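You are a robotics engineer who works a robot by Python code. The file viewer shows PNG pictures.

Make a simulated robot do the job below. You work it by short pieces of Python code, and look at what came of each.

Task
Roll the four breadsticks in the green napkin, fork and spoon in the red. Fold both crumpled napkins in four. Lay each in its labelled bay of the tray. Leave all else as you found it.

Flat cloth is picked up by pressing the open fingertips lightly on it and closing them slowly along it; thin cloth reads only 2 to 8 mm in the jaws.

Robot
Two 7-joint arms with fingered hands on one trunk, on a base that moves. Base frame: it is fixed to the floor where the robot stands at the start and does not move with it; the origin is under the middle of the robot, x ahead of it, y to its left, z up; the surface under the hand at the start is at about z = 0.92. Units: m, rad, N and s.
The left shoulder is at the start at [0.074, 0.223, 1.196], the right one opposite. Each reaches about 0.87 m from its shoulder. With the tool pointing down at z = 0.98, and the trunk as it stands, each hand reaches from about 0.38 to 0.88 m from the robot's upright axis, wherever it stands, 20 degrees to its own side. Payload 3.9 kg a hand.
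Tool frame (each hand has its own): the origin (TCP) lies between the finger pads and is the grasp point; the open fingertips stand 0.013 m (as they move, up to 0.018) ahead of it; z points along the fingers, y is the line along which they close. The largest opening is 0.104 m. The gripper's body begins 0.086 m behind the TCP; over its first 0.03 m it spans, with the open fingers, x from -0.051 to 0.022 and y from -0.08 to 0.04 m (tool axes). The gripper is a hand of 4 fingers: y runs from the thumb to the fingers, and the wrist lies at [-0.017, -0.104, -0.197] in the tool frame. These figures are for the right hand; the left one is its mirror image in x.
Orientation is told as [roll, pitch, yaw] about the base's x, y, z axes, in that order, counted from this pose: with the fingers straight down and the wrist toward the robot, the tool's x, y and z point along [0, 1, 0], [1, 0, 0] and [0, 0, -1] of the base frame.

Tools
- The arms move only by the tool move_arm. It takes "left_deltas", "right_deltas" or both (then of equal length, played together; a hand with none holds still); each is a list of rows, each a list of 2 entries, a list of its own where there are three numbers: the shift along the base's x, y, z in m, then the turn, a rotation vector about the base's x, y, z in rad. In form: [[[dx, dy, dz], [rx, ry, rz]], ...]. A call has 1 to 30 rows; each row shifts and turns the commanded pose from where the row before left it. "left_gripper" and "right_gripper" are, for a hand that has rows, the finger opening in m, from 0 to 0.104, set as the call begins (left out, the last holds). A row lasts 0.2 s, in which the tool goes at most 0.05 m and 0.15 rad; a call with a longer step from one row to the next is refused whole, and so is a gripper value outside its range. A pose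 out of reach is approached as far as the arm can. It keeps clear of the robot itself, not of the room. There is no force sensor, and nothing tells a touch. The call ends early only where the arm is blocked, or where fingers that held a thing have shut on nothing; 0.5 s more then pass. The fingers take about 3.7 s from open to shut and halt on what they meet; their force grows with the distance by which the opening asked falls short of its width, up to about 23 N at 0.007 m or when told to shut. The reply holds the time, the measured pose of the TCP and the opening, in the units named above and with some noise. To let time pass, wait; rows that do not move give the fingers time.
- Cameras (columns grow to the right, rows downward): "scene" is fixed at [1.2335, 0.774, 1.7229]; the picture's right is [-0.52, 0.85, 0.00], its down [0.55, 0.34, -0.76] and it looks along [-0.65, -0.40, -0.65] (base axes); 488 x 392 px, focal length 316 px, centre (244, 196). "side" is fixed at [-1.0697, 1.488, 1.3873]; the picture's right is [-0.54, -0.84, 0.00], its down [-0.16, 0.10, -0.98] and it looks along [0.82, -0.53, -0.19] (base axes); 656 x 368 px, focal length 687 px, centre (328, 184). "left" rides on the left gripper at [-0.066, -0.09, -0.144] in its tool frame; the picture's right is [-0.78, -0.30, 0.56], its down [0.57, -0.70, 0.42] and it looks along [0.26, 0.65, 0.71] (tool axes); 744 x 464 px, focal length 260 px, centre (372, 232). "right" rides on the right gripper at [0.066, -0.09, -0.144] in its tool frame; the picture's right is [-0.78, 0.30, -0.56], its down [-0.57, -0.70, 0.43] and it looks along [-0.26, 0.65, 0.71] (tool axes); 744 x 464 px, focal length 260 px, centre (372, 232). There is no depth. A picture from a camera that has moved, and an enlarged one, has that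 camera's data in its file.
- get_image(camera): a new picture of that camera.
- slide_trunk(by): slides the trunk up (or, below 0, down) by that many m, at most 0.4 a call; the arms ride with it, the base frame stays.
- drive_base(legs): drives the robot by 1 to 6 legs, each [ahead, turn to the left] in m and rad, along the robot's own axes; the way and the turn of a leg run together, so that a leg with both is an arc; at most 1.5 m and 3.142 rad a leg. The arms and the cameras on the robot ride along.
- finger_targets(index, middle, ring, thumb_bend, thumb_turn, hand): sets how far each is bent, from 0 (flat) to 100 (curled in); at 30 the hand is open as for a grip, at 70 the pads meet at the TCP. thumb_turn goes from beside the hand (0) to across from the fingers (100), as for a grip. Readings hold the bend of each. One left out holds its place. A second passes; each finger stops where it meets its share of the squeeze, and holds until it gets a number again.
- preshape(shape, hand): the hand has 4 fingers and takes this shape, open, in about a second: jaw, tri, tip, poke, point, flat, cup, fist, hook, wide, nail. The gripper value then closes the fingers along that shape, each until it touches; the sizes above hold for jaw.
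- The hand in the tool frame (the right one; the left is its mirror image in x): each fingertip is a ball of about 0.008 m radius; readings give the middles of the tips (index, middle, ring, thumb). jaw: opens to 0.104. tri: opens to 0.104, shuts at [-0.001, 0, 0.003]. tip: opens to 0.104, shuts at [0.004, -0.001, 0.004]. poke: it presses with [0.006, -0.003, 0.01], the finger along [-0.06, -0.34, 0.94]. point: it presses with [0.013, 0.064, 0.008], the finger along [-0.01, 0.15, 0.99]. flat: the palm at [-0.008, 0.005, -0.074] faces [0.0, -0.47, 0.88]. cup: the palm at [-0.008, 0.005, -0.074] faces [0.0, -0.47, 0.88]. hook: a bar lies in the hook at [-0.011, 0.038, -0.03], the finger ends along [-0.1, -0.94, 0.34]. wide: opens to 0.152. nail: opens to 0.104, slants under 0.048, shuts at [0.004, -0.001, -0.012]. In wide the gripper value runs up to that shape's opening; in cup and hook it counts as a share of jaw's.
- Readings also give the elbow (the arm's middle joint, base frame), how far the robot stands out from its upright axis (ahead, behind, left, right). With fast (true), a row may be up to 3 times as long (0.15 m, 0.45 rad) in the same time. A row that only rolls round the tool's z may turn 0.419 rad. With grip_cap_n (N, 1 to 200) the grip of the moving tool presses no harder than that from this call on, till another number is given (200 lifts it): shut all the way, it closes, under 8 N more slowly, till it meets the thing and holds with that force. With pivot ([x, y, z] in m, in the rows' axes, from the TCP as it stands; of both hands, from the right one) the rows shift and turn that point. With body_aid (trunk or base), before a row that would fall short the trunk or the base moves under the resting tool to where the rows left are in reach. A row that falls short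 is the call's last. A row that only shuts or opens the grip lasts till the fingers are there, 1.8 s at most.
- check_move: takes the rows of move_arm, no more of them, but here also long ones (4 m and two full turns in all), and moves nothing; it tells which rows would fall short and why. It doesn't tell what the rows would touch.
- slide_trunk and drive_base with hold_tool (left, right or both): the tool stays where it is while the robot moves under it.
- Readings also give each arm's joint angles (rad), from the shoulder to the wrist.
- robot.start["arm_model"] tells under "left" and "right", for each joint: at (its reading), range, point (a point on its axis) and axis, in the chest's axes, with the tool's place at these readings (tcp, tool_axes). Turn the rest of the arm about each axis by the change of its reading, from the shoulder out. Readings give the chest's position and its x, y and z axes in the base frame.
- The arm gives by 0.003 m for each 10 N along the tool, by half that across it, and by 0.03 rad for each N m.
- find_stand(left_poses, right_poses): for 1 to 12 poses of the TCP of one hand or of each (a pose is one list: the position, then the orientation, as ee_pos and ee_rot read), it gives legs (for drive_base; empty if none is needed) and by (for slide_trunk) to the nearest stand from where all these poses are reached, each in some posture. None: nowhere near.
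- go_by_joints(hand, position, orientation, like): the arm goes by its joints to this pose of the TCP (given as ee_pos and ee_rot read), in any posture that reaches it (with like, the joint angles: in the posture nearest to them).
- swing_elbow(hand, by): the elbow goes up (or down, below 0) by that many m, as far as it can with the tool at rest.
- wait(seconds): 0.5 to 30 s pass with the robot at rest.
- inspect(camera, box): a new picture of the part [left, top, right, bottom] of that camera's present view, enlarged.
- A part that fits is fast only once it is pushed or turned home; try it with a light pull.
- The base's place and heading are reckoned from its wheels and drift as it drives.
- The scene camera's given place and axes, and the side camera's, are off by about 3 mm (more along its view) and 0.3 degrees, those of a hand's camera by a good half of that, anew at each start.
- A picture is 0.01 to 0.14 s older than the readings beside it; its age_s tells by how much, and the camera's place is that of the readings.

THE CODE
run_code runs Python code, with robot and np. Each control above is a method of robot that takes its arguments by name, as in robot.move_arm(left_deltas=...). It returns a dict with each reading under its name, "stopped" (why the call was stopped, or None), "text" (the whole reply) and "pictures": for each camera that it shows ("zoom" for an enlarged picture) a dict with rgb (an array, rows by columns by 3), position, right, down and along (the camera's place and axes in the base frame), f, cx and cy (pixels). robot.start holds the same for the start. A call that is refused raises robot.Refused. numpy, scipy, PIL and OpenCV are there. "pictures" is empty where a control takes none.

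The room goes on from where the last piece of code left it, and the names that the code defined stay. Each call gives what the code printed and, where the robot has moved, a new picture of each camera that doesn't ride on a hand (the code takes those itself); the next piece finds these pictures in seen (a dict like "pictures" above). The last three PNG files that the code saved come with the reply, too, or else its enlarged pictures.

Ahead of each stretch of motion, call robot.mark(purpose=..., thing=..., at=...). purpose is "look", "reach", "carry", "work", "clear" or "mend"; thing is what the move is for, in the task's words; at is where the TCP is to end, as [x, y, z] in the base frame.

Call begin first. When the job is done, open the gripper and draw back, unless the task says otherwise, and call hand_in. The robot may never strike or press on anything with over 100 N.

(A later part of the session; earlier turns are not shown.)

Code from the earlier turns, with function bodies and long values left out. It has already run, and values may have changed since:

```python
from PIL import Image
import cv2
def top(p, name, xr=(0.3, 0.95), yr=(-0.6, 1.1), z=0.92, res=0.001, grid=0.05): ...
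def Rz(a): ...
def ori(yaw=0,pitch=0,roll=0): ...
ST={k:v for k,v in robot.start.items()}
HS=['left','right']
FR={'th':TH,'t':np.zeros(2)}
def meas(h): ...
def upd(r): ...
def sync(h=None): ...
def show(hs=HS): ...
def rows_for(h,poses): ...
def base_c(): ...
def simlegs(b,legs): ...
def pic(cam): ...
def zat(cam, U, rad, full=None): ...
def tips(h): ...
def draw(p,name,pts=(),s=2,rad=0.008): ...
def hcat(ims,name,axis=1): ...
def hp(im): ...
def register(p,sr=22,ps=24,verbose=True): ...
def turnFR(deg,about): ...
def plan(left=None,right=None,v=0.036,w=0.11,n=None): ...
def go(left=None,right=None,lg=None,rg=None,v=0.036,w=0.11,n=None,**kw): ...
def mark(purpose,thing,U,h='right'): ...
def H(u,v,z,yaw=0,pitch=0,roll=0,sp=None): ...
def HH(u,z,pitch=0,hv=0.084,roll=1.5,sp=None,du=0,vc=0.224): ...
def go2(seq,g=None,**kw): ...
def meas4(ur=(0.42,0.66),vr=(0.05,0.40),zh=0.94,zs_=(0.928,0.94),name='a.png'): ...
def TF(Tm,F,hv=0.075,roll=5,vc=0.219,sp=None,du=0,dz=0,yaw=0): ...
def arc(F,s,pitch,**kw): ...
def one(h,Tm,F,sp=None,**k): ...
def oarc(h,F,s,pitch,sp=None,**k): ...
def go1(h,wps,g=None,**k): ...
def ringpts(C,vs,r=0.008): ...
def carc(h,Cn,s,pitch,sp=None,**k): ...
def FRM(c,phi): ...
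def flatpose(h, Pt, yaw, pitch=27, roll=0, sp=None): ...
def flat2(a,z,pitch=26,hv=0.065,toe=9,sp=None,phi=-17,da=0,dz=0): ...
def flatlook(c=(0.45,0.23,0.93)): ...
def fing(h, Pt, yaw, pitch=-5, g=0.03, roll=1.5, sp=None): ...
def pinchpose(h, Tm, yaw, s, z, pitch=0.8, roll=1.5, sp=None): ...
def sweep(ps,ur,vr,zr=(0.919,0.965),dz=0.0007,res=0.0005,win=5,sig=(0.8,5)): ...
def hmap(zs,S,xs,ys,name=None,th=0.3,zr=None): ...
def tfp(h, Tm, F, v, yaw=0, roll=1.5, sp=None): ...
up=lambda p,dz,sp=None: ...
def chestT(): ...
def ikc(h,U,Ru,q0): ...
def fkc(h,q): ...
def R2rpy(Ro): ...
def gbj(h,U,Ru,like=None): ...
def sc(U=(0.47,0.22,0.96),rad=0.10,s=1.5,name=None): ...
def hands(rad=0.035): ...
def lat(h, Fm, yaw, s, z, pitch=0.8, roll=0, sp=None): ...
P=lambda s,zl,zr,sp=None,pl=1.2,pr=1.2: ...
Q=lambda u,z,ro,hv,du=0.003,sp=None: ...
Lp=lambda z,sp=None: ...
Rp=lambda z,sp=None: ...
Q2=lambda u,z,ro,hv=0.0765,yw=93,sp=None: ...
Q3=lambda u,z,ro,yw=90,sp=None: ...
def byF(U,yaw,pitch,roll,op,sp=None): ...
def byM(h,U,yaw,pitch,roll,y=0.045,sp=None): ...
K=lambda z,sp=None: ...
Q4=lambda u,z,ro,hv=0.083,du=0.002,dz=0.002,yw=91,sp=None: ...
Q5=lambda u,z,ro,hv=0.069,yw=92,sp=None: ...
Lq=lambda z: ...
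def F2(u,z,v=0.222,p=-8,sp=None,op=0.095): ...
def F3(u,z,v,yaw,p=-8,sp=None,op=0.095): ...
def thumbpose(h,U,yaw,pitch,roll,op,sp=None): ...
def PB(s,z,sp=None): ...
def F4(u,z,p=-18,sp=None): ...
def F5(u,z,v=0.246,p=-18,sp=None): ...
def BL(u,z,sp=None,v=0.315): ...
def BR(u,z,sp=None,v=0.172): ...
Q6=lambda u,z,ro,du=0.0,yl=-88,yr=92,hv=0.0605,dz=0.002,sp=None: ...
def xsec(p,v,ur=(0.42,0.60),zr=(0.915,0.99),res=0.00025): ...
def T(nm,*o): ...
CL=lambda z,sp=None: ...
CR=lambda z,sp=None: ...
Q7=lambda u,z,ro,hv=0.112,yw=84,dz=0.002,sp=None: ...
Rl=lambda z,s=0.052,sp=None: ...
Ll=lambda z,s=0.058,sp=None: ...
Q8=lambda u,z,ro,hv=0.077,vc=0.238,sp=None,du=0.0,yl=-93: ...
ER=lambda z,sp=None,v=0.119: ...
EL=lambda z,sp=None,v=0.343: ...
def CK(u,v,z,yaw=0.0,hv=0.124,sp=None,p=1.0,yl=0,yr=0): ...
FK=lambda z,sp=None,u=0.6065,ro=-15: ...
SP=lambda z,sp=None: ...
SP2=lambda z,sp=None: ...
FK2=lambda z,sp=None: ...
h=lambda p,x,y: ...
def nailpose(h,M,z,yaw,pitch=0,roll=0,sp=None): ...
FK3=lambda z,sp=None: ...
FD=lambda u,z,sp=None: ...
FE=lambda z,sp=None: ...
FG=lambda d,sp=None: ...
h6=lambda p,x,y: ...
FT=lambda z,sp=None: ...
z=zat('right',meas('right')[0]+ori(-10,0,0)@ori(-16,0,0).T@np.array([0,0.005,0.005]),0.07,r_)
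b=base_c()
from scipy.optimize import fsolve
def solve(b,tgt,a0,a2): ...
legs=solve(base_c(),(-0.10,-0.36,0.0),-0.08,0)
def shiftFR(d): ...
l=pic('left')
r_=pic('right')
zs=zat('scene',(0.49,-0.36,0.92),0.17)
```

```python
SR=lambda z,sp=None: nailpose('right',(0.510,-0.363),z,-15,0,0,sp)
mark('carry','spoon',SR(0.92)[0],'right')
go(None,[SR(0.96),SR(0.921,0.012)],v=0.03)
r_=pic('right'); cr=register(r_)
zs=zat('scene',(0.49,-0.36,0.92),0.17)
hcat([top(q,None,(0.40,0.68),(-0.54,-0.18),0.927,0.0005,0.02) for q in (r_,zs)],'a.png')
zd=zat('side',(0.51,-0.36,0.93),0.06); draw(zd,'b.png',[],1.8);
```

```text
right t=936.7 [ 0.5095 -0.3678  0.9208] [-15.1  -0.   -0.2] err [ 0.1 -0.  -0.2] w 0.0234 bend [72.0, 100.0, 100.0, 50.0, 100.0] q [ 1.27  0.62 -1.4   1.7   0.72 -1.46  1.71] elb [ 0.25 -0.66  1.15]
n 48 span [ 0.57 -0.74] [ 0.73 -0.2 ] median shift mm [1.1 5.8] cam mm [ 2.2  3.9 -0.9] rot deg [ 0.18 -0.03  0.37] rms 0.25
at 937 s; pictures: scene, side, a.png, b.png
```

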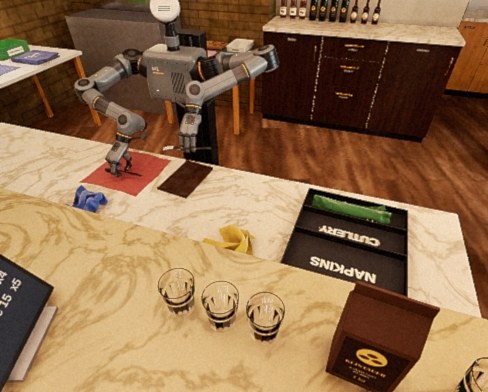

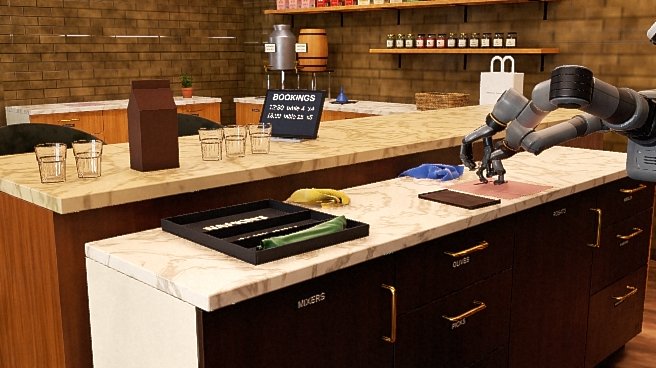

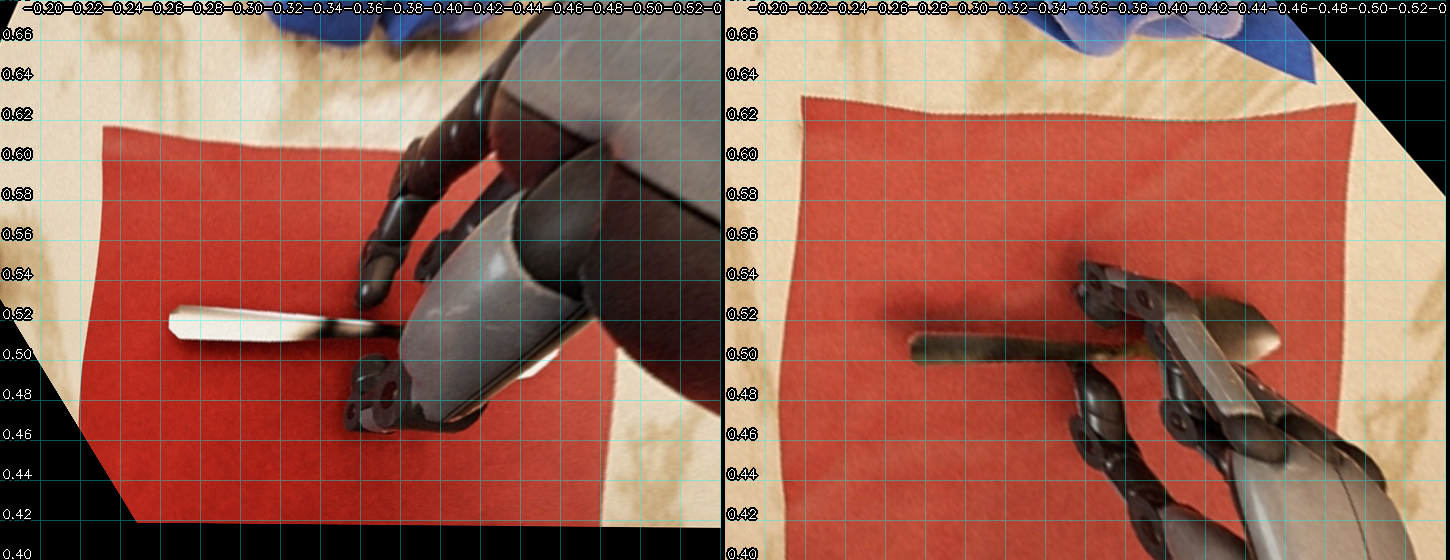

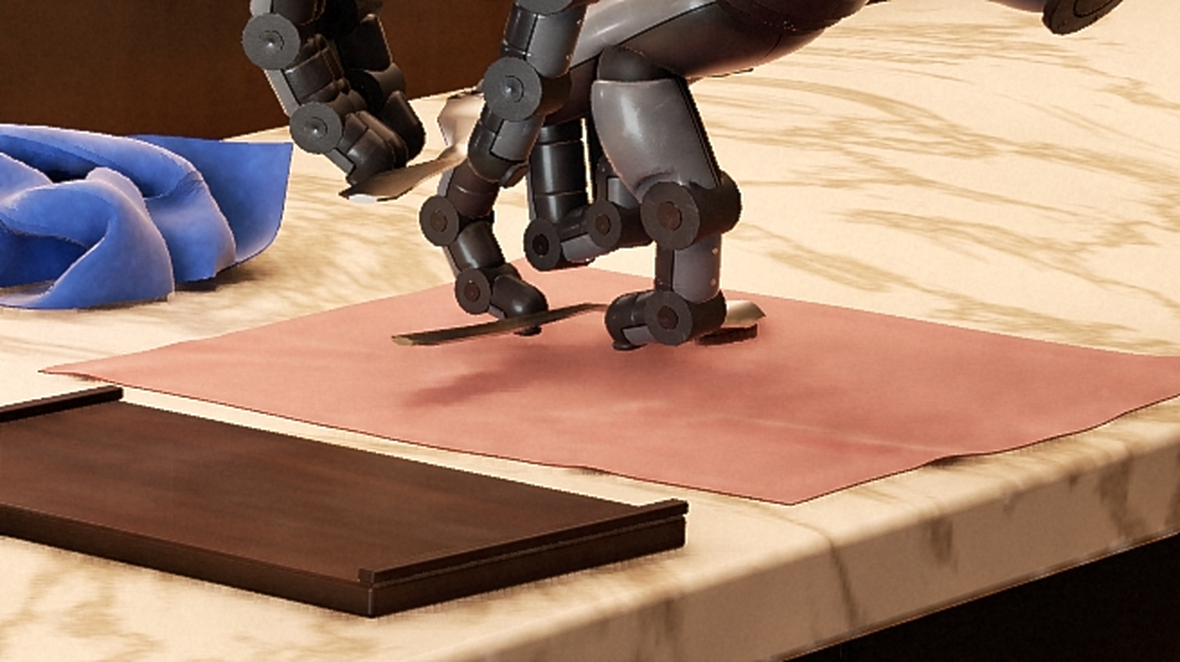

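```python
SR=lambda z,sp=None: nailpose('right',(0.511,-0.355),z,-15,0,-4,sp)
go(None,[SR(0.9195,0.005)])
mark('clear','spoon',(0.55,-0.60,1.0),'right')
r=upd(robot.move_arm(right_deltas=[[[0,0,0],[0,0,0]]],right_gripper=0.045)); show(['right'])
go1('right',[SR(0.955),H(0.54,-0.50,0.99,15,0,0),H(0.55,-0.58,1.0,40,0,0)],None)
zs=zat('scene',(0.49,-0.36,0.92),0.17)
r_=pic('right'); l=pic('left')
hcat([top(q,None,(0.40,0.68),(-0.54,-0.18),0.925,0.0005,0.02) for q in (r_,zs)],'a.png')
zd=zat('side',(0.51,-0.36,0.93),0.06); draw(zd,'b.png',[],1.8);
```

```text
right t=937.6 [ 0.51   -0.3599  0.9195] [-15.3   0.1  -3.9] err [-0.3  0.7  0. ] w 0.0234 bend [72.0, 100.0, 100.0, 50.0, 100.0] q [ 1.3   0.56 -1.41  1.65  0.74 -1.51  1.69] elb [ 0.26 -0.64  1.15]
right t=938.9 [ 0.5099 -0.3601  0.9197] [-15.3   0.2  -3.9] err [-0.3  0.5  0.2] w 0.0446 bend [62.0, 93.0, 95.0, 40.0, 100.0] q [ 1.3   0.56 -1.41  1.65  0.74 -1.51  1.69] elb [ 0.26 -0.64  1.15]
right t=941.5 [ 0.5501 -0.5803  0.9995] [40.   0.3  0. ] err [ 0.1 -0.3 -0.5] w 0.0448 bend [62.0, 93.0, 95.0, 40.0, 100.0] q [ 1.22  1.25 -1.17  1.71  1.6  -0.86  0.02] elb [ 0.16 -0.81  1.22]
at 941 s; pictures: scene, side, a.png, b.png
```

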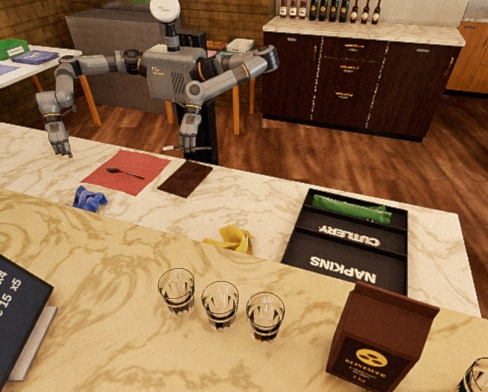

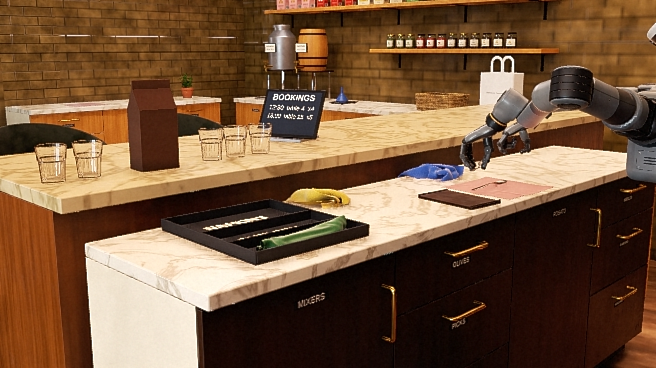

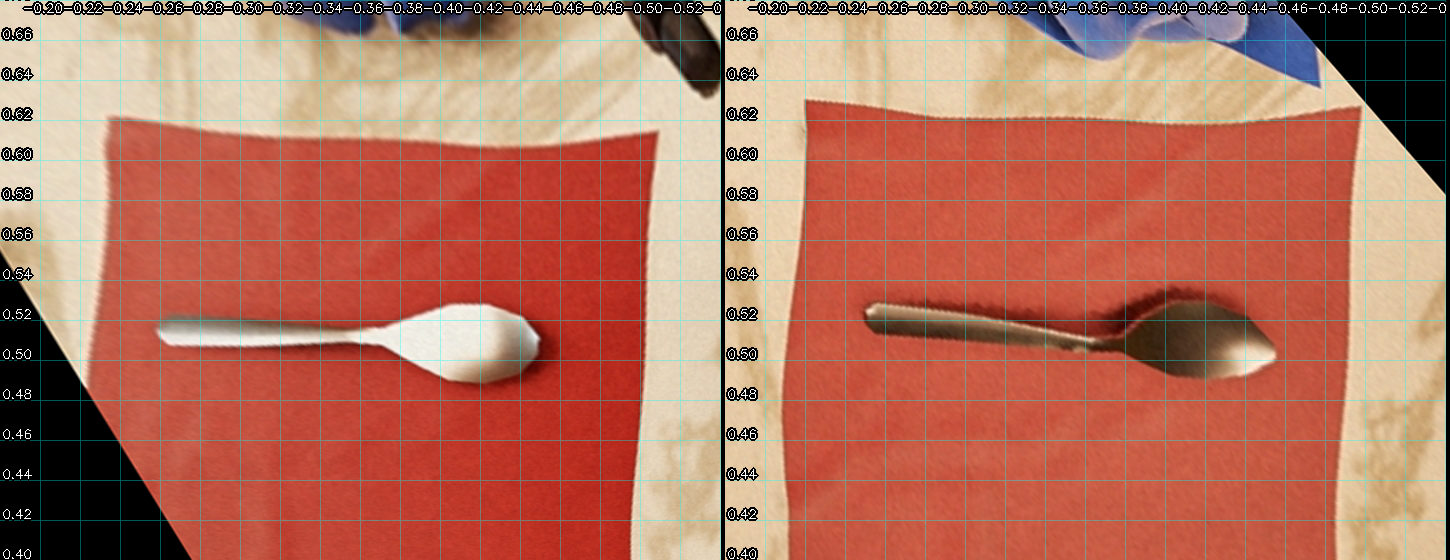

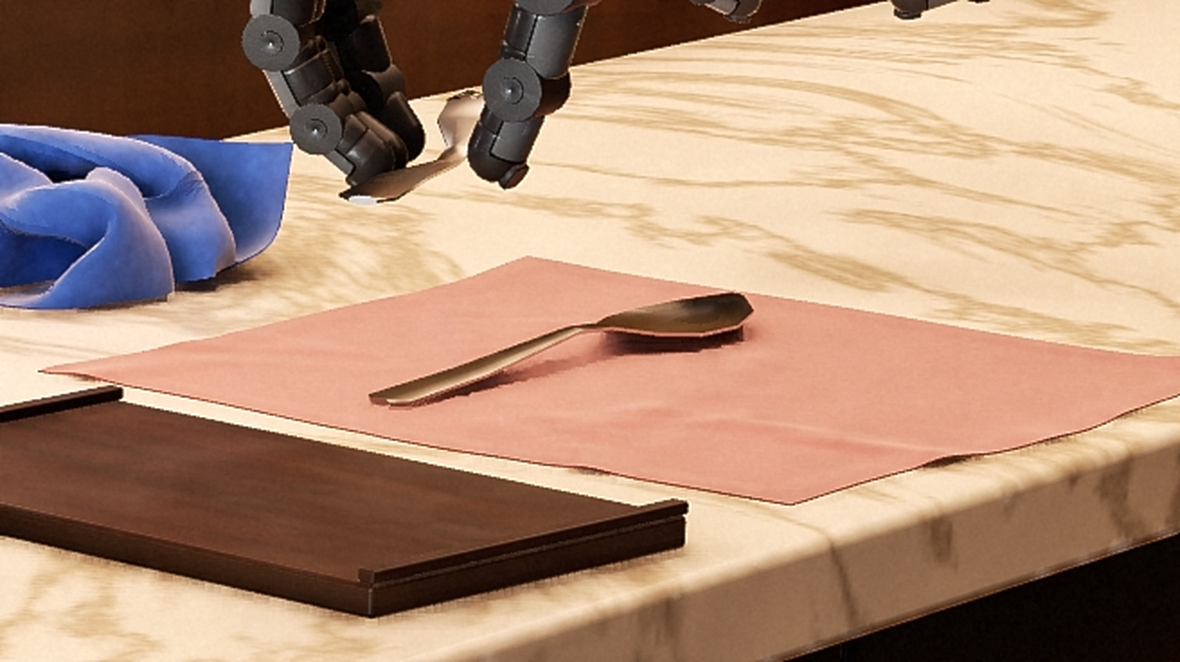

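```python
FR2=lambda z,sp=None,u=0.494,v=-0.349,yaw=-11: H(u,v,z,yaw,8,-9,sp)
mark('carry','fork',FR2(0.95)[0],'left')
go([H(0.47,-0.27,1.01,-3,4,-8),FR2(0.952,0.015)],None,v=0.03)
l=pic('left'); cl=register(l); zl=zat('left',meas('left')[0],0.12,l)
zs=zat('scene',(0.49,-0.36,0.92),0.17)
hcat([top(q,None,(0.40,0.60),(-0.50,-0.22),zz,0.0004,0.02) for q,zz in ((zl,0.927),(zl,0.947))],'a.png')
draw(zat('scene',(0.49,-0.36,0.93),0.1),'c.png',[],2)
zd=zat('side',(0.51,-0.36,0.93),0.06); draw(zd,'b.png',[],1.8);
```

```text
left t=944.7 [ 0.4941 -0.3501  0.9514] [-10.6   7.9  -9.1] err [ 0.1 -1.1 -0.6] w 0.0125 bend [67.0, 67.0, 70.0, 62.0, 100.0] q [ 1.48  1.   -1.72  1.99  0.6  -0.8   1.68] elb [0.22 0.02 1.23]
n 347 span [ 0.45 -0.75] [ 0.73 -0.47] median shift mm [-10.2  -5.4] cam mm [-4.9 -2.4  0.1] rot deg [-0.22  0.39 -0.71] rms 0.17
at 945 s; pictures: scene, side, a.png, c.png, b.png
```

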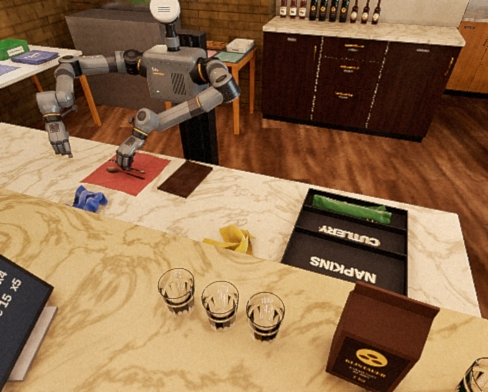

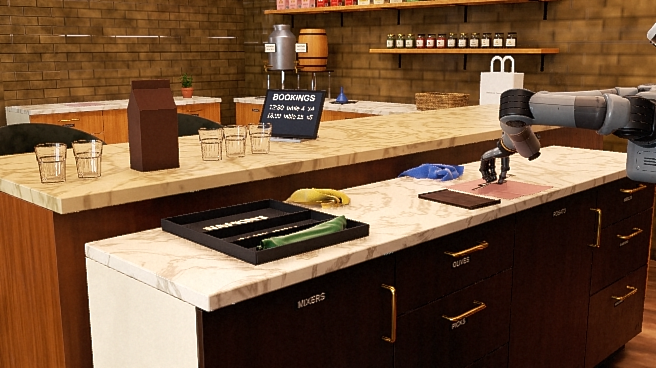

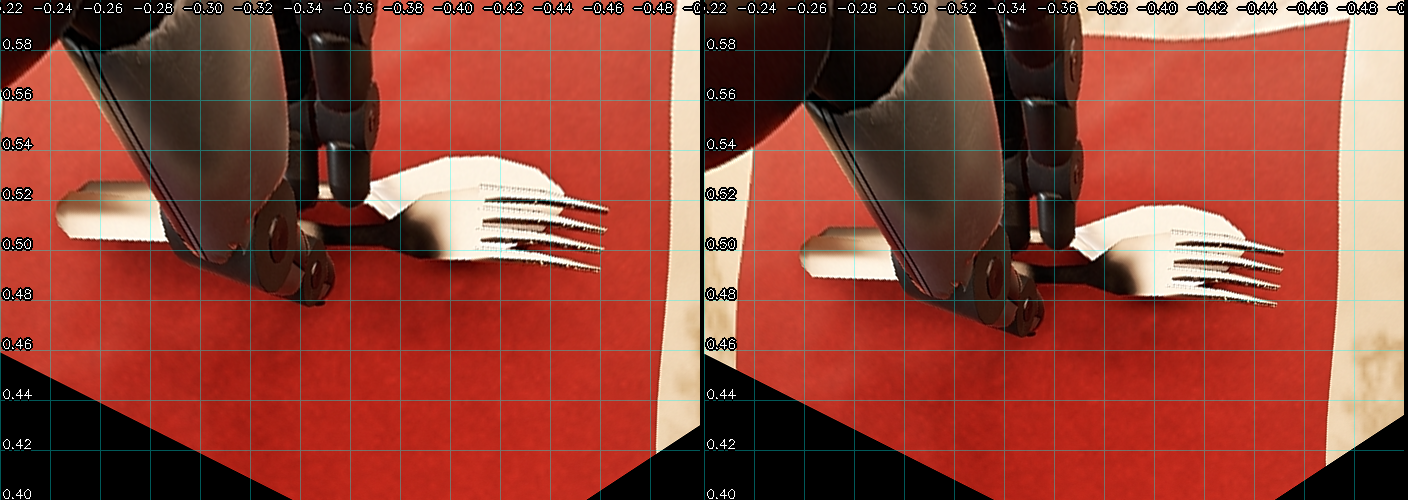

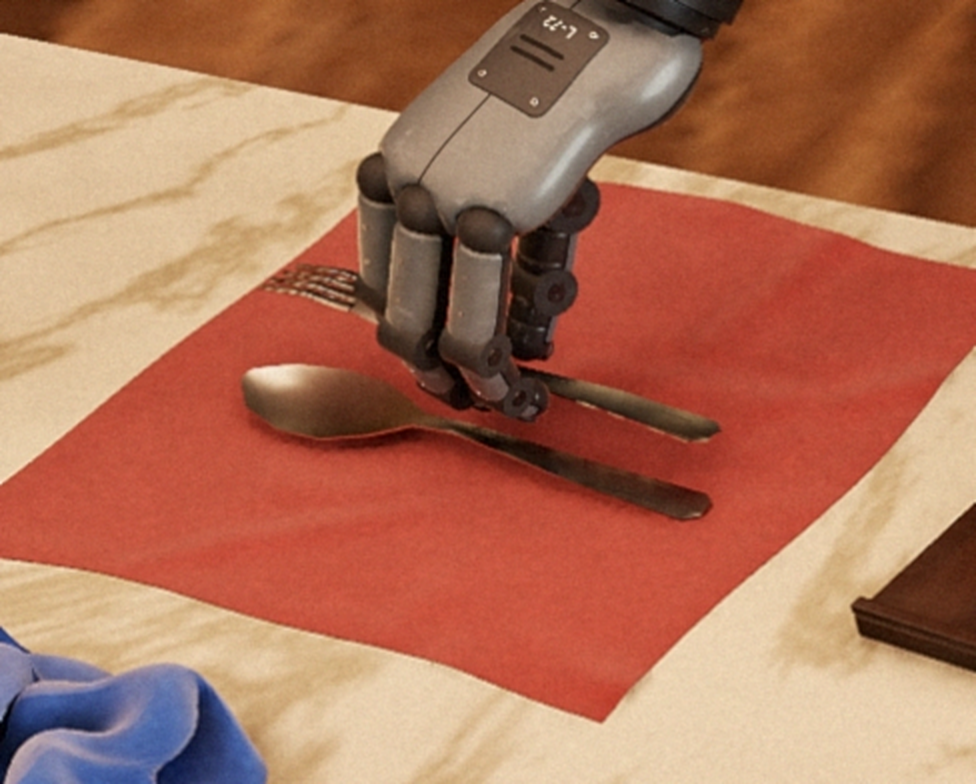

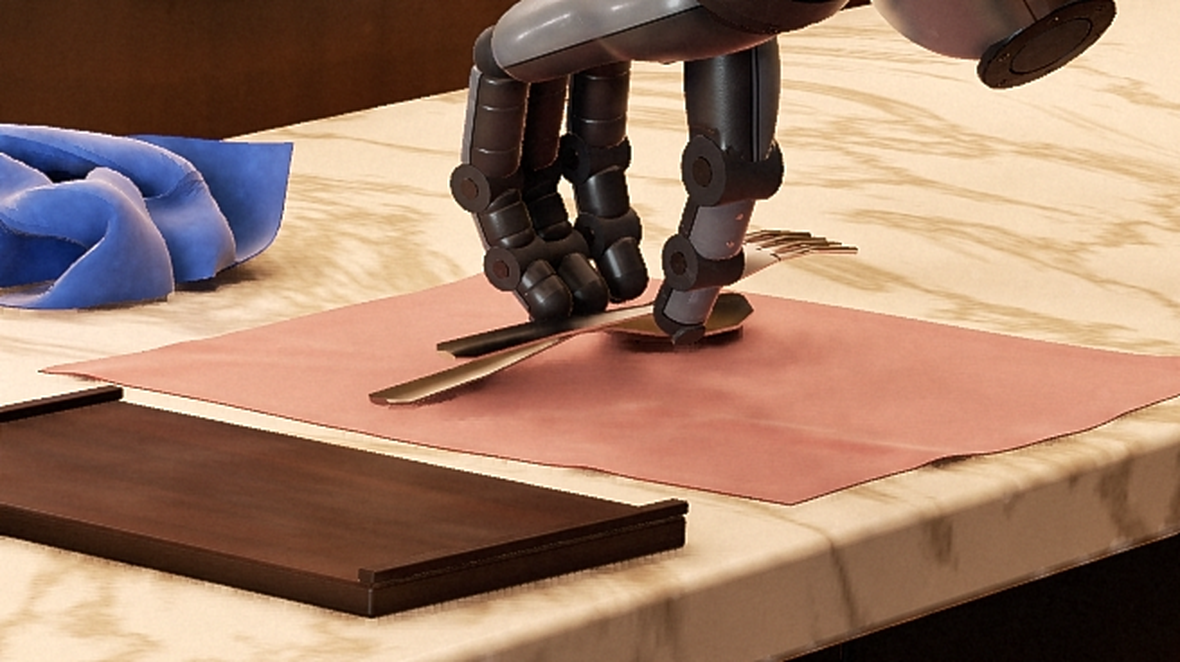

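```python
go([FR2(0.9435,0.005,u=0.493,v=-0.346,yaw=-14)],None)
mark('clear','fork',(0.52,-0.33,1.0),'left')
r=upd(robot.move_arm(left_deltas=[[[0,0,0],[0,0,0]]],left_gripper=0.028)); show(['left'])
go1('left',[FR2(0.975,None,u=0.493,v=-0.346,yaw=-14),H(0.55,-0.335,1.02,-15,15,0)],0.04,grip_cap_n=20)
r=upd(robot.preshape(shape='jaw',hand='right'))
zs=zat('scene',(0.49,-0.36,0.92),0.17); r_=pic('right'); l=pic('left')
hcat([top(q,None,(0.40,0.68),(-0.54,-0.18),0.926,0.0005,0.02) for q in (r_,zs)],'a.png')
zd=zat('side',(0.51,-0.36,0.93),0.06); draw(zd,'b.png',[],1.8)
hcat([l['rgb'],r_['rgb']],'c.png',0);
```

```text
left t=945.4 [ 0.4933 -0.3458  0.9439] [-13.9   7.8  -9. ] err [0.3 0.2 0.4] w 0.0125 bend [67.0, 67.0, 70.0, 62.0, 100.0] q [ 1.47  1.02 -1.73  1.99  0.59 -0.74  1.64] elb [0.21 0.02 1.23]
left t=946.7 [ 0.4932 -0.346   0.9438] [-13.8   7.8  -9.1] err [ 0.2 -0.   0.3] w 0.0264 bend [60.0, 59.0, 60.0, 60.0, 100.0] q [ 1.47  1.02 -1.73  1.98  0.59 -0.74  1.64] elb [0.21 0.02 1.23]
left t=947.9 [ 0.5504 -0.336   1.0201] [-15.1  14.8   0.1] err [ 0.4 -1.   0.1] w 0.0376 bend [55.0, 55.0, 55.0, 56.0, 100.0] q [ 1.61  0.99 -1.72  1.89  0.65 -0.8   1.51] elb [0.22 0.01 1.27]
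at 950 s; pictures: scene, side, a.png, b.png, c.png
```

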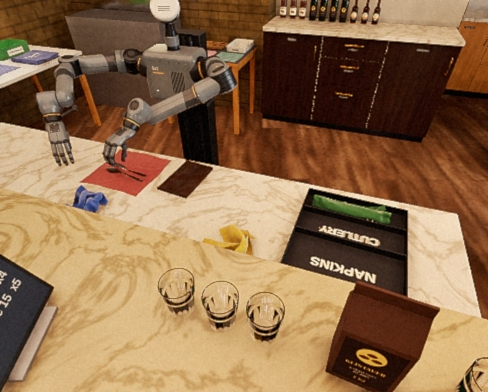

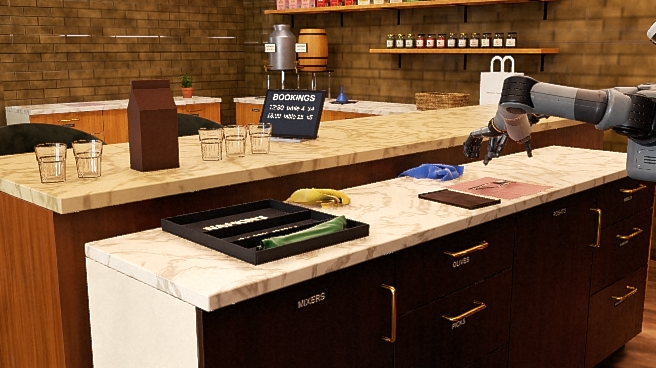

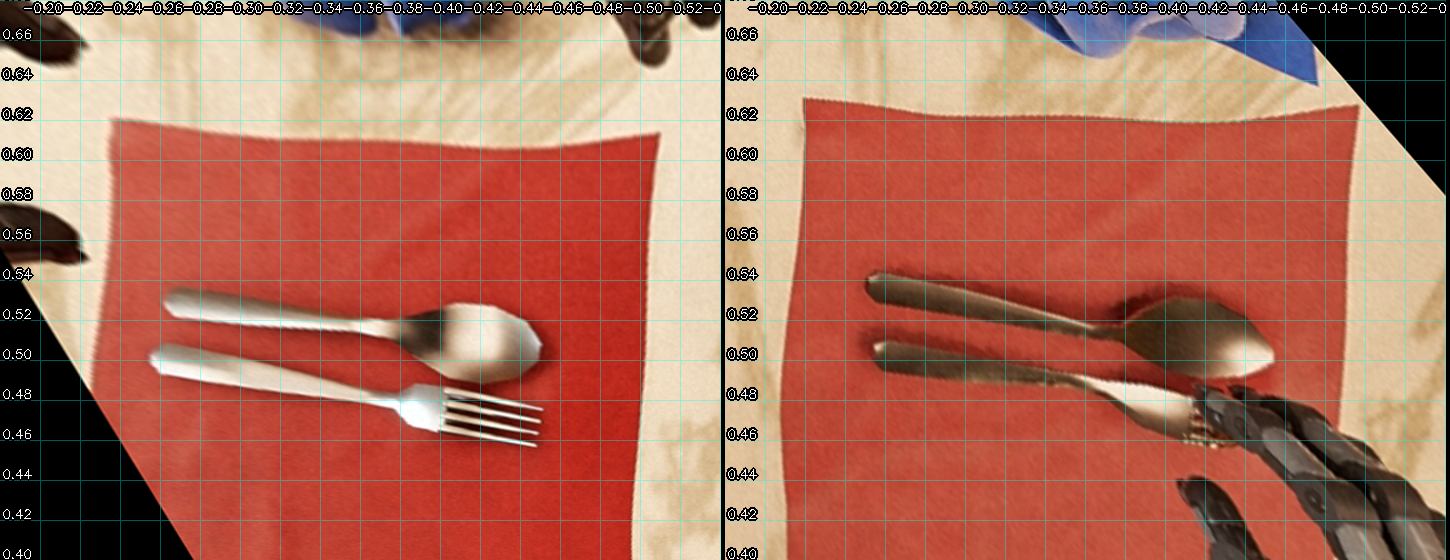

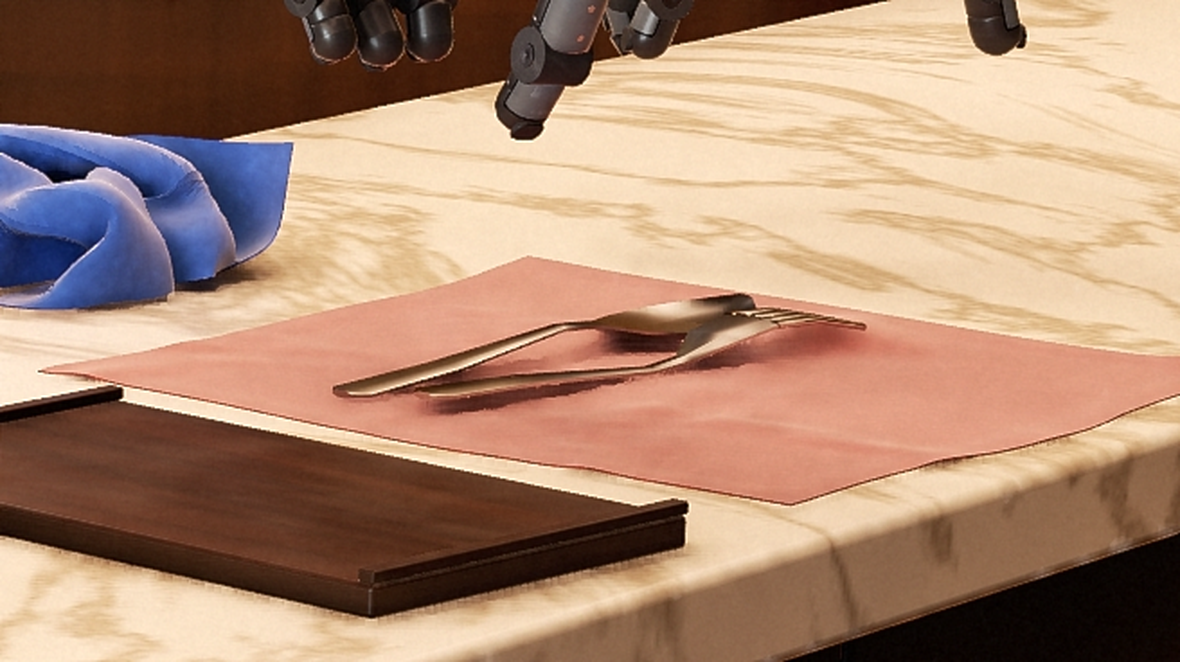

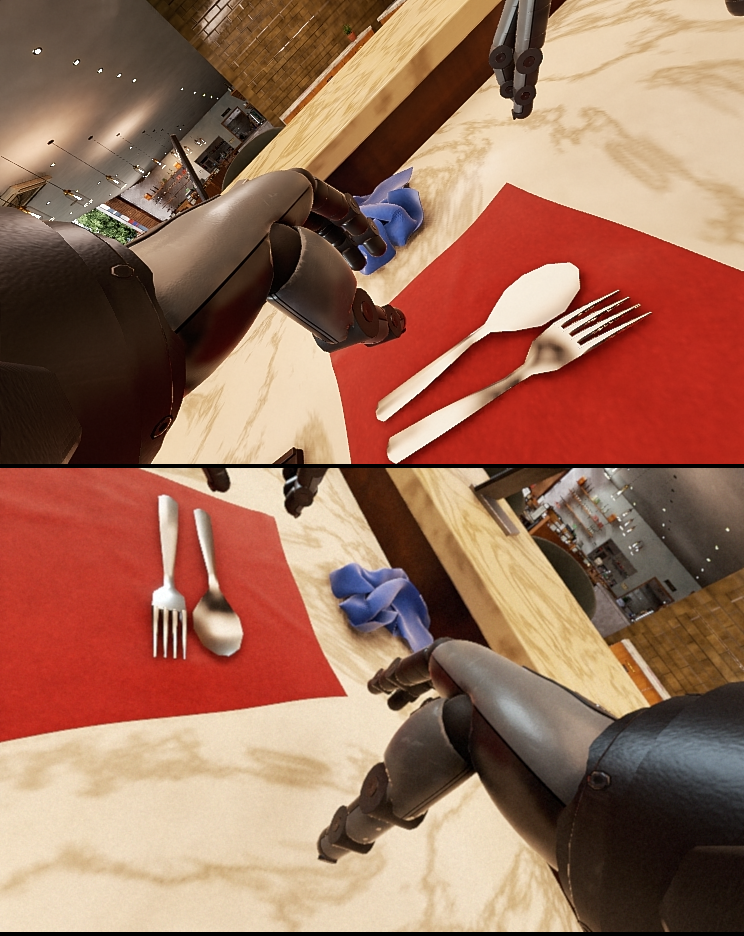

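```python
for yaw,u in [(-90,0.612),(-90,0.605),(-83,0.612)]:
    L=lat('left',(u,-0.288),yaw,0.055,0.93,0.8,-4); R=lat('right',(u-0.006,-0.435),-yaw,0.055,0.93,0.8,-4)
    ps=plan([up(L,0.04),L],[up(R,0.04),R])
    c=robot.check_move(left_deltas=rows_for('left',ps['left']),right_deltas=rows_for('right',ps['right'])); print(yaw,u,c['text'][:400])
```

```text
-90 0.612 every row is in reach
left fingertips at the last pose, as now bent (base frame): [[0.638, -0.151, 0.927], [0.657, -0.147, 0.929], [0.678, -0.142, 0.933], [0.634, -0.094, 0.928]]
right fingertips at the last pose, as now bent (base frame): [[0.654, -0.263, 0.931], [0.676, -0.257, 0.932], [0.699, -0.252, 0.937], [0.692, -0.377, 0.932]]
-90 0.605 every row is in reach
left fingertips at the last pose, as now bent (base frame): [[0.631, -0.153, 0.927], [0.651, -0.149, 0.929], [0.671, -0.144, 0.933], [0.627, -0.096, 0.928]]
right fingertips at the last pose, as now bent (base frame): [[0.647, -0.265, 0.931], [0.669, -0.259, 0.932], [0.692, -0.253, 0.937], [0.686, -0.378, 0.932]]
-83 0.612 every row is in reach
left fingertips at the last pose, as now bent (base frame): [[0.638, -0.152, 0.927], [0.657, -0.145, 0.929], [0.677, -0.138, 0.933], [0.627, -0.096, 0.928]]
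right fingertips at the last pose, as now bent (base frame): [[0.657, -0.261, 0.931], [0.68, -0.258, 0.931], [0.703, -0.255, 0.937], [0.682, -0.378, 0.932]]
at 952 s; pictures: scene, side
```

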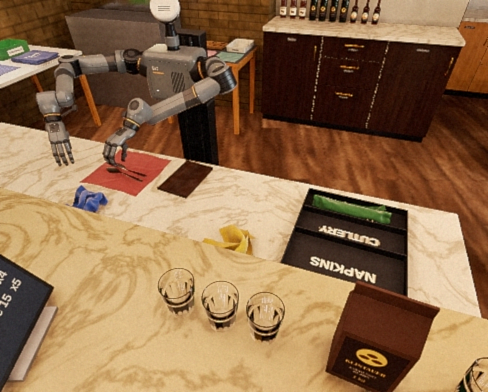

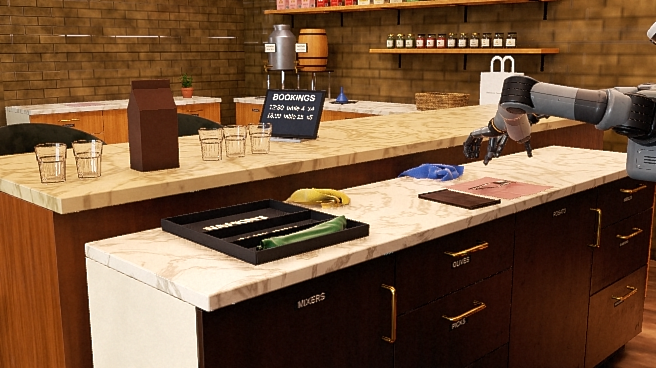

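```python
PL=lambda z,sp=None,du=0,dv=0: lat('left',(0.610+du,-0.289+dv),-95,0.056,z,0.8,-4,sp)
PR=lambda z,sp=None,du=0,dv=0: lat('right',(0.600+du,-0.438+dv),95,0.056,z,0.8,-4,sp)
mark('reach','red napkin',PR(0.93)[0],'right')
go2([(H(0.59,-0.275,0.99,-70,5,3),H(0.585,-0.50,0.985,80,1,-3)),(PL(0.950),PR(0.948))],0.0395,grip_cap_n=20)
def tipview(ur,vr,zz=0.922,name='a.png',res=0.0003,rad=0.08):
    ims=[]
    for h in HS:
        f=pic(h); q=zat(h,np.r_[meas(h)[0][:2],zz],rad,f); tp=tips(h)
        c=meas(h)[0]; U=(c[0]-ur,c[0]+ur); V=(c[1]-vr,c[1]+vr)
        im=top(q,None,U,V,zz,res,0.02)
        for t in tp: cv2.circle(im,(int((V[1]-t[1])/res),int((U[1]-t[0])/res)),int(0.008/res),(0,255,0),1)
        ims.append(im)
    hcat(ims,name)
tipview(0.08,0.09)
draw(zat('scene',(0.58,-0.36,0.93),0.13),'b.png',[],2);
```

```text
NOT MOVED: left hand would fall short: row 13 (row 13: the arm is stretched; short by 0.006 m and 0.052 rad; no clear posture reaches the last pose from here; it does with the base 0.1 m ahead and 0.0 to the left; it does with the tool turned by [0.419, -0.314, 0.035] rad about the base axes; with body_aid the robot looks for a place from which the rows are in reach)
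left fingertips at the last pose, as now bent (base frame): [[0.636, -0.152, 0.948], [0.656, -0.149, 0.949], [0.676, -0.146, 0.953], [0.637, -0.094, 0.948]]
right fingertips at the last pose, as now bent (base frame): [[0.646, -0.27, 0.949], [0.668, -0.262, 0.95], [0.69, -0.254, 0.955], [0.695, -0.379, 0.95]]
Traceback (most recent call last):
  File "code341", line 4, in <module>
    go2([(H(0.59,-0.275,0.99,-70,5,3),H(0.585,-0.50,0.985,80,1,-3)),(PL(0.950),PR(0.948))],0.0395,grip_cap_n=20)
    ~~~^^^^^^^^^^^^^^^^^^^^^^^^^^^^^^^^^^^^^^^^^^^^^^^^^^^^^^^^^^^^^^^^^^^^^^^^^^^^^^^^^^^^^^^^^^^^^^^^^^^^^^^^^
  File "code39", line 2, in go2
    try: return go([s[0] for s in seq],[s[1] for s in seq],lg=g,rg=g,**kw)
                ~~^^^^^^^^^^^^^^^^^^^^^^^^^^^^^^^^^^^^^^^^^^^^^^^^^^^^^^^^
  File "code13", line 48, in go
    return play(plan(left,right,v,w,n),lg,rg,**kw)
  File "code13", line 34, in play
    print('NOT MOVED:',c['text']); raise RuntimeError('reach')
                                   ^^^^^^^^^^^^^^^^^^^^^^^^^^^
RuntimeError: reach
at 952 s; pictures: scene, side
```

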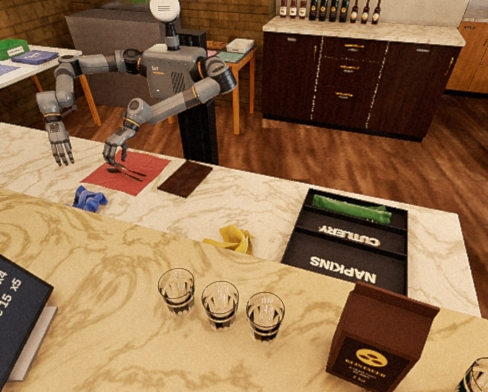

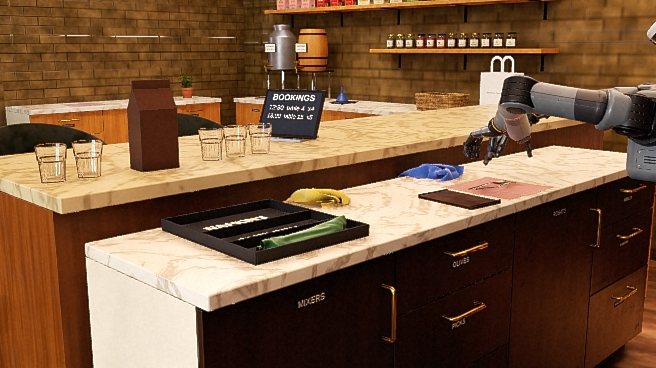

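```python
PL=lambda z,sp=None,du=0,dv=0: lat('left',(0.611+du,-0.289+dv),-90,0.056,z,0.8,-5,sp)
PR=lambda z,sp=None,du=0,dv=0: lat('right',(0.601+du,-0.438+dv),92,0.056,z,0.8,-4,sp)
go2([(H(0.585,-0.275,0.99,-68,5,4),H(0.585,-0.50,0.985,78,1,-3)),(PL(0.950),PR(0.948))],0.0395,grip_cap_n=20)
def tipview(ur,vr,zz=0.922,name='a.png',res=0.0003,rad=0.08,hs=None):
    ims=[]
    for h in (hs or HS):
        f=pic(h); q=zat(h,np.r_[meas(h)[0][:2],zz],rad,f); tp=tips(h)
        c=meas(h)[0]; U=(c[0]-ur,c[0]+ur); V=(c[1]-vr,c[1]+vr)
        im=top(q,None,U,V,zz,res,0.02)
        for t in tp: cv2.circle(im,(int((V[1]-t[1])/res),int((U[1]-t[0])/res)),int(0.008/res),(0,255,0),1)
        ims.append(im)
    hcat(ims,name)
tipview(0.08,0.09)
draw(zat('scene',(0.58,-0.36,0.93),0.13),'b.png',[],2);
```

```text
left t=957.2 [ 0.6103 -0.2611  0.9492] [-90.   1.   5.] err [-0.7 -0.1 -0.8] w 0.0376 bend [55.0, 55.0, 55.0, 56.0, 100.0] q [ 1.45  0.52 -1.26  0.61  2.17 -1.25 -1.36] elb [ 0.27 -0.1   1.2 ]
right t=957.2 [ 0.601  -0.4663  0.9474] [92.1  0.9 -4. ] err [-1.  -0.3 -0.6] w 0.0395 bend [55.0, 55.0, 54.0, 55.0, 100.0] q [ 1.34  0.54 -1.    0.75  1.91 -1.31 -1.26] elb [ 0.27 -0.64  1.17]
at 957 s; pictures: scene, side, a.png, b.png
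```

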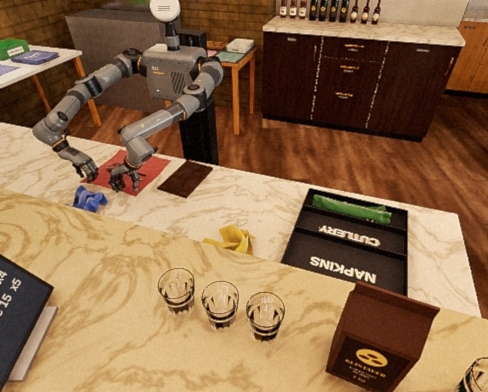

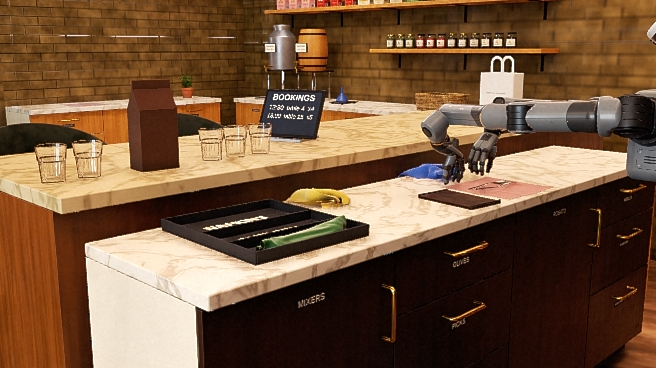

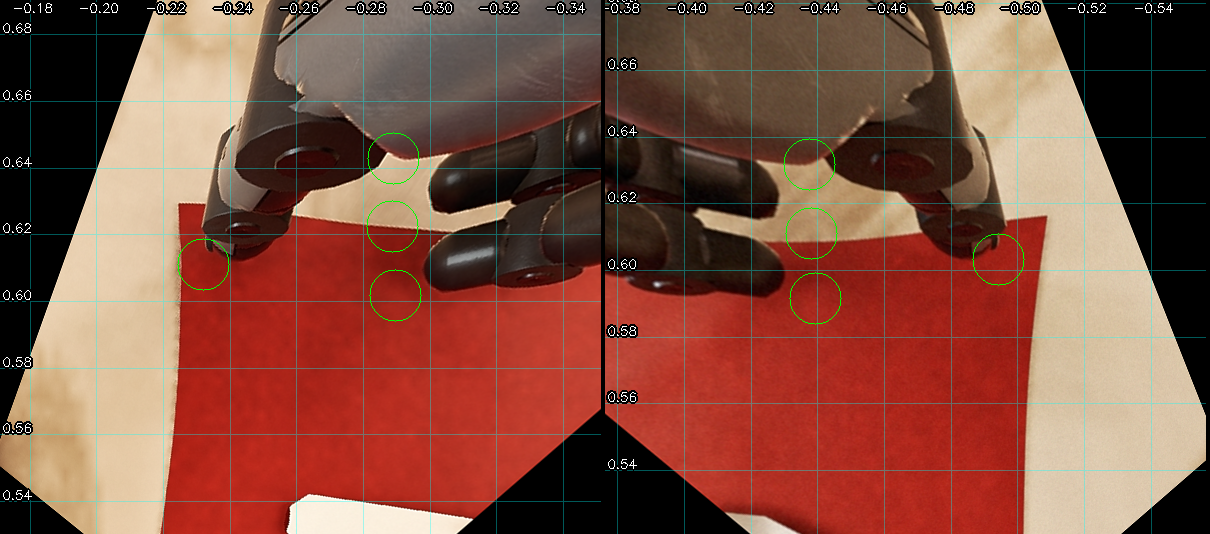

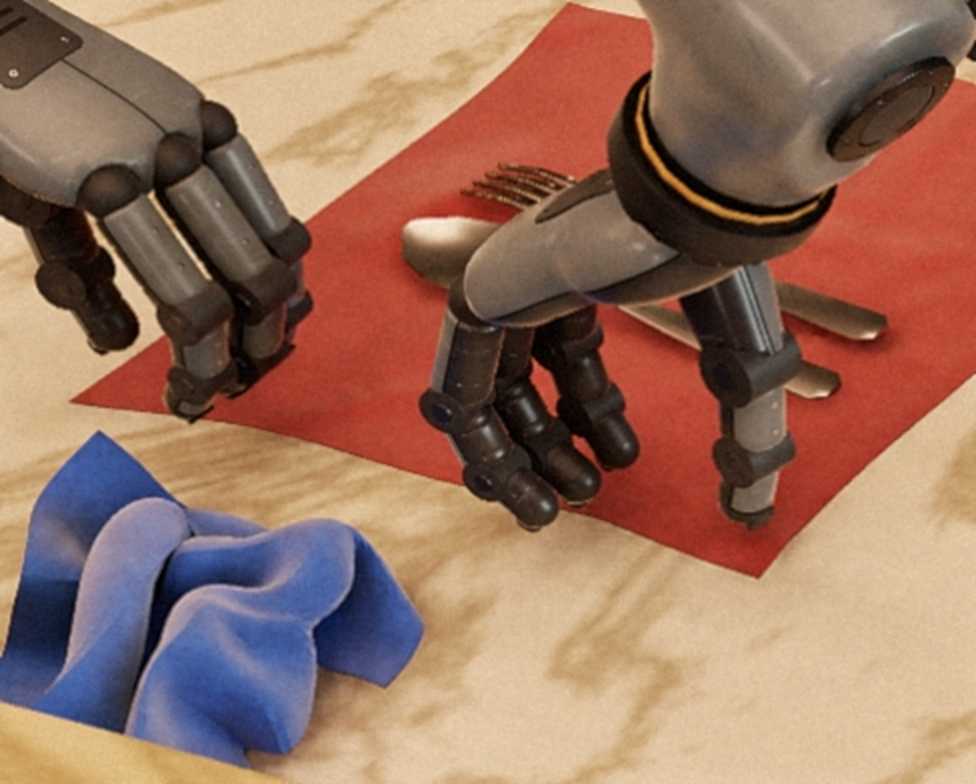

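```python
PL2=lambda z,sp=None:PL(z,sp,-0.004,-0.003); PR2=lambda z,sp=None:PR(z,sp,-0.005,0.0)
go2([(PL2(0.9315,0.008),PR2(0.9295,0.008))],None)
print(np.round(tips('left'),4)); print(np.round(tips('right'),4))
tipview(0.06,0.07)
```

```text
left t=958.1 [ 0.6072 -0.264   0.9403] [-89.9   0.7   5.4] err [0.2 0.  8.8] w 0.0407 bend [55.0, 55.0, 55.0, 54.0, 100.0] q [ 1.43  0.52 -1.26  0.64  2.15 -1.22 -1.35] elb [ 0.27 -0.1   1.19]
right t=958.1 [ 0.5948 -0.4657  0.9327] [92.1  0.8 -4.2] err [-2.1  0.2  3.2] w 0.0395 bend [55.0, 55.0, 54.0, 55.0, 100.0] q [ 1.3   0.55 -1.    0.79  1.9  -1.28 -1.26] elb [ 0.26 -0.64  1.17]
[[ 0.599  -0.2912  0.9358]
 [ 0.6194 -0.2917  0.9377]
 [ 0.6396 -0.2921  0.9423]
 [ 0.6094 -0.2334  0.9364]]
[[ 0.5853 -0.4389  0.9283]
 [ 0.6047 -0.4377  0.9299]
 [ 0.6256 -0.4371  0.9348]
 [ 0.597  -0.4937  0.9292]]
at 958 s; pictures: scene, side, a.png
```

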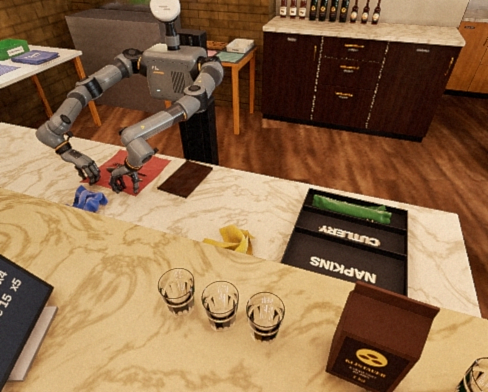

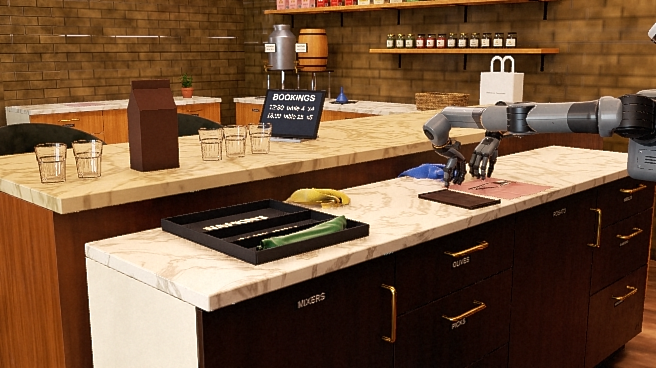

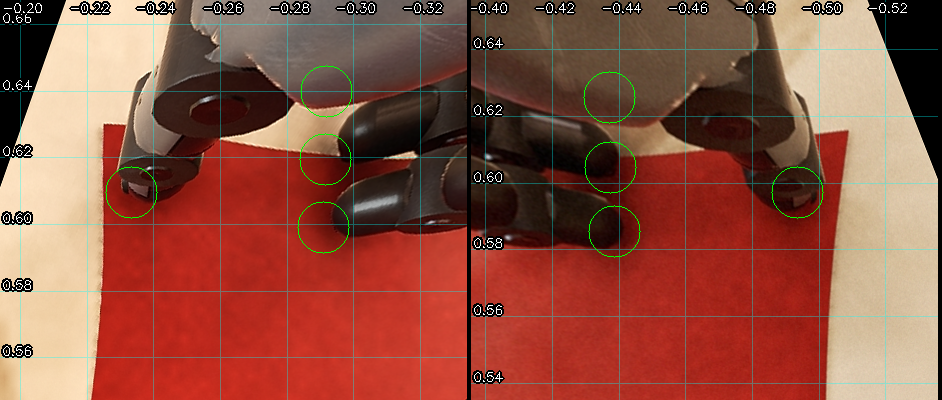

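```python
SL=lambda z,s=0.024,sp=None: lat('left',(0.607,-0.292),-90,s,z,0.8,-5,sp)
SRr=lambda z,s=0.024,sp=None: lat('right',(0.596,-0.438),92,s,z,0.8,-4,sp)
go([SL(0.9368,0.056)],None,n=1)
go2([(SL(0.9368),SRr(0.9293))],0.0,n=7,grip_cap_n=20)
mark('work','red napkin',(0.58,-0.45,0.97),'right')
LL=lambda u,z,ro,dv=0,sp=None:(H(u+0.006,-0.281+dv,z+0.006,-88,1.0,ro,sp),H(u-0.004,-0.449-dv,z,89,1.0,-ro,sp))
go2([LL(0.593,0.955,8)],None)
im=hands(0.05); Image.fromarray(np.array(im)).save('a.png')
draw(zat('scene',(0.56,-0.36,0.94),0.13),'b.png',[],2);
```

```text
left t=958.8 [ 0.6067 -0.2649  0.9406] [-89.9   1.2   5.1] err [-0.3 -0.9  3.8] w 0.0388 bend [56.0, 55.0, 55.0, 55.0, 100.0] q [ 1.43  0.53 -1.26  0.65  2.16 -1.22 -1.34] elb [ 0.27 -0.1   1.19]
left t=960.7 [ 0.6053 -0.2785  0.9414] [-89.9   0.7   5.1] err [-1.7  1.5  4.6] w 0.0 bend [69.0, 71.0, 71.0, 70.0, 100.0] q [ 1.45  0.51 -1.31  0.65  2.19 -1.2  -1.33] elb [ 0.27 -0.11  1.2 ]
right t=960.7 [ 0.595  -0.4498  0.9334] [92.1  0.7 -4.2] err [-1.4  0.2  4.1] w 0.0 bend [69.0, 71.0, 72.0, 70.0, 100.0] q [ 1.31  0.52 -1.    0.79  1.88 -1.27 -1.24] elb [ 0.26 -0.63  1.17]
left t=962.2 [ 0.5985 -0.2812  0.9611] [-88.    1.    7.9] err [-0.5 -0.2  0.1] w 0.0 bend [69.0, 71.0, 71.0, 70.0, 100.0] q [ 1.49  0.69 -1.42  0.97  2.24 -1.03 -1.2 ] elb [ 0.26 -0.06  1.22]
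right t=962.2 [ 0.588  -0.4485  0.9552] [88.8  0.8 -7.8] err [-1.   0.5  0.2] w 0.0 bend [70.0, 71.0, 72.0, 70.0, 100.0] q [ 1.29  0.7  -1.07  1.11  1.89 -1.13 -1.06] elb [ 0.25 -0.68  1.17]
at 963 s; pictures: scene, side, a.png, b.png
```

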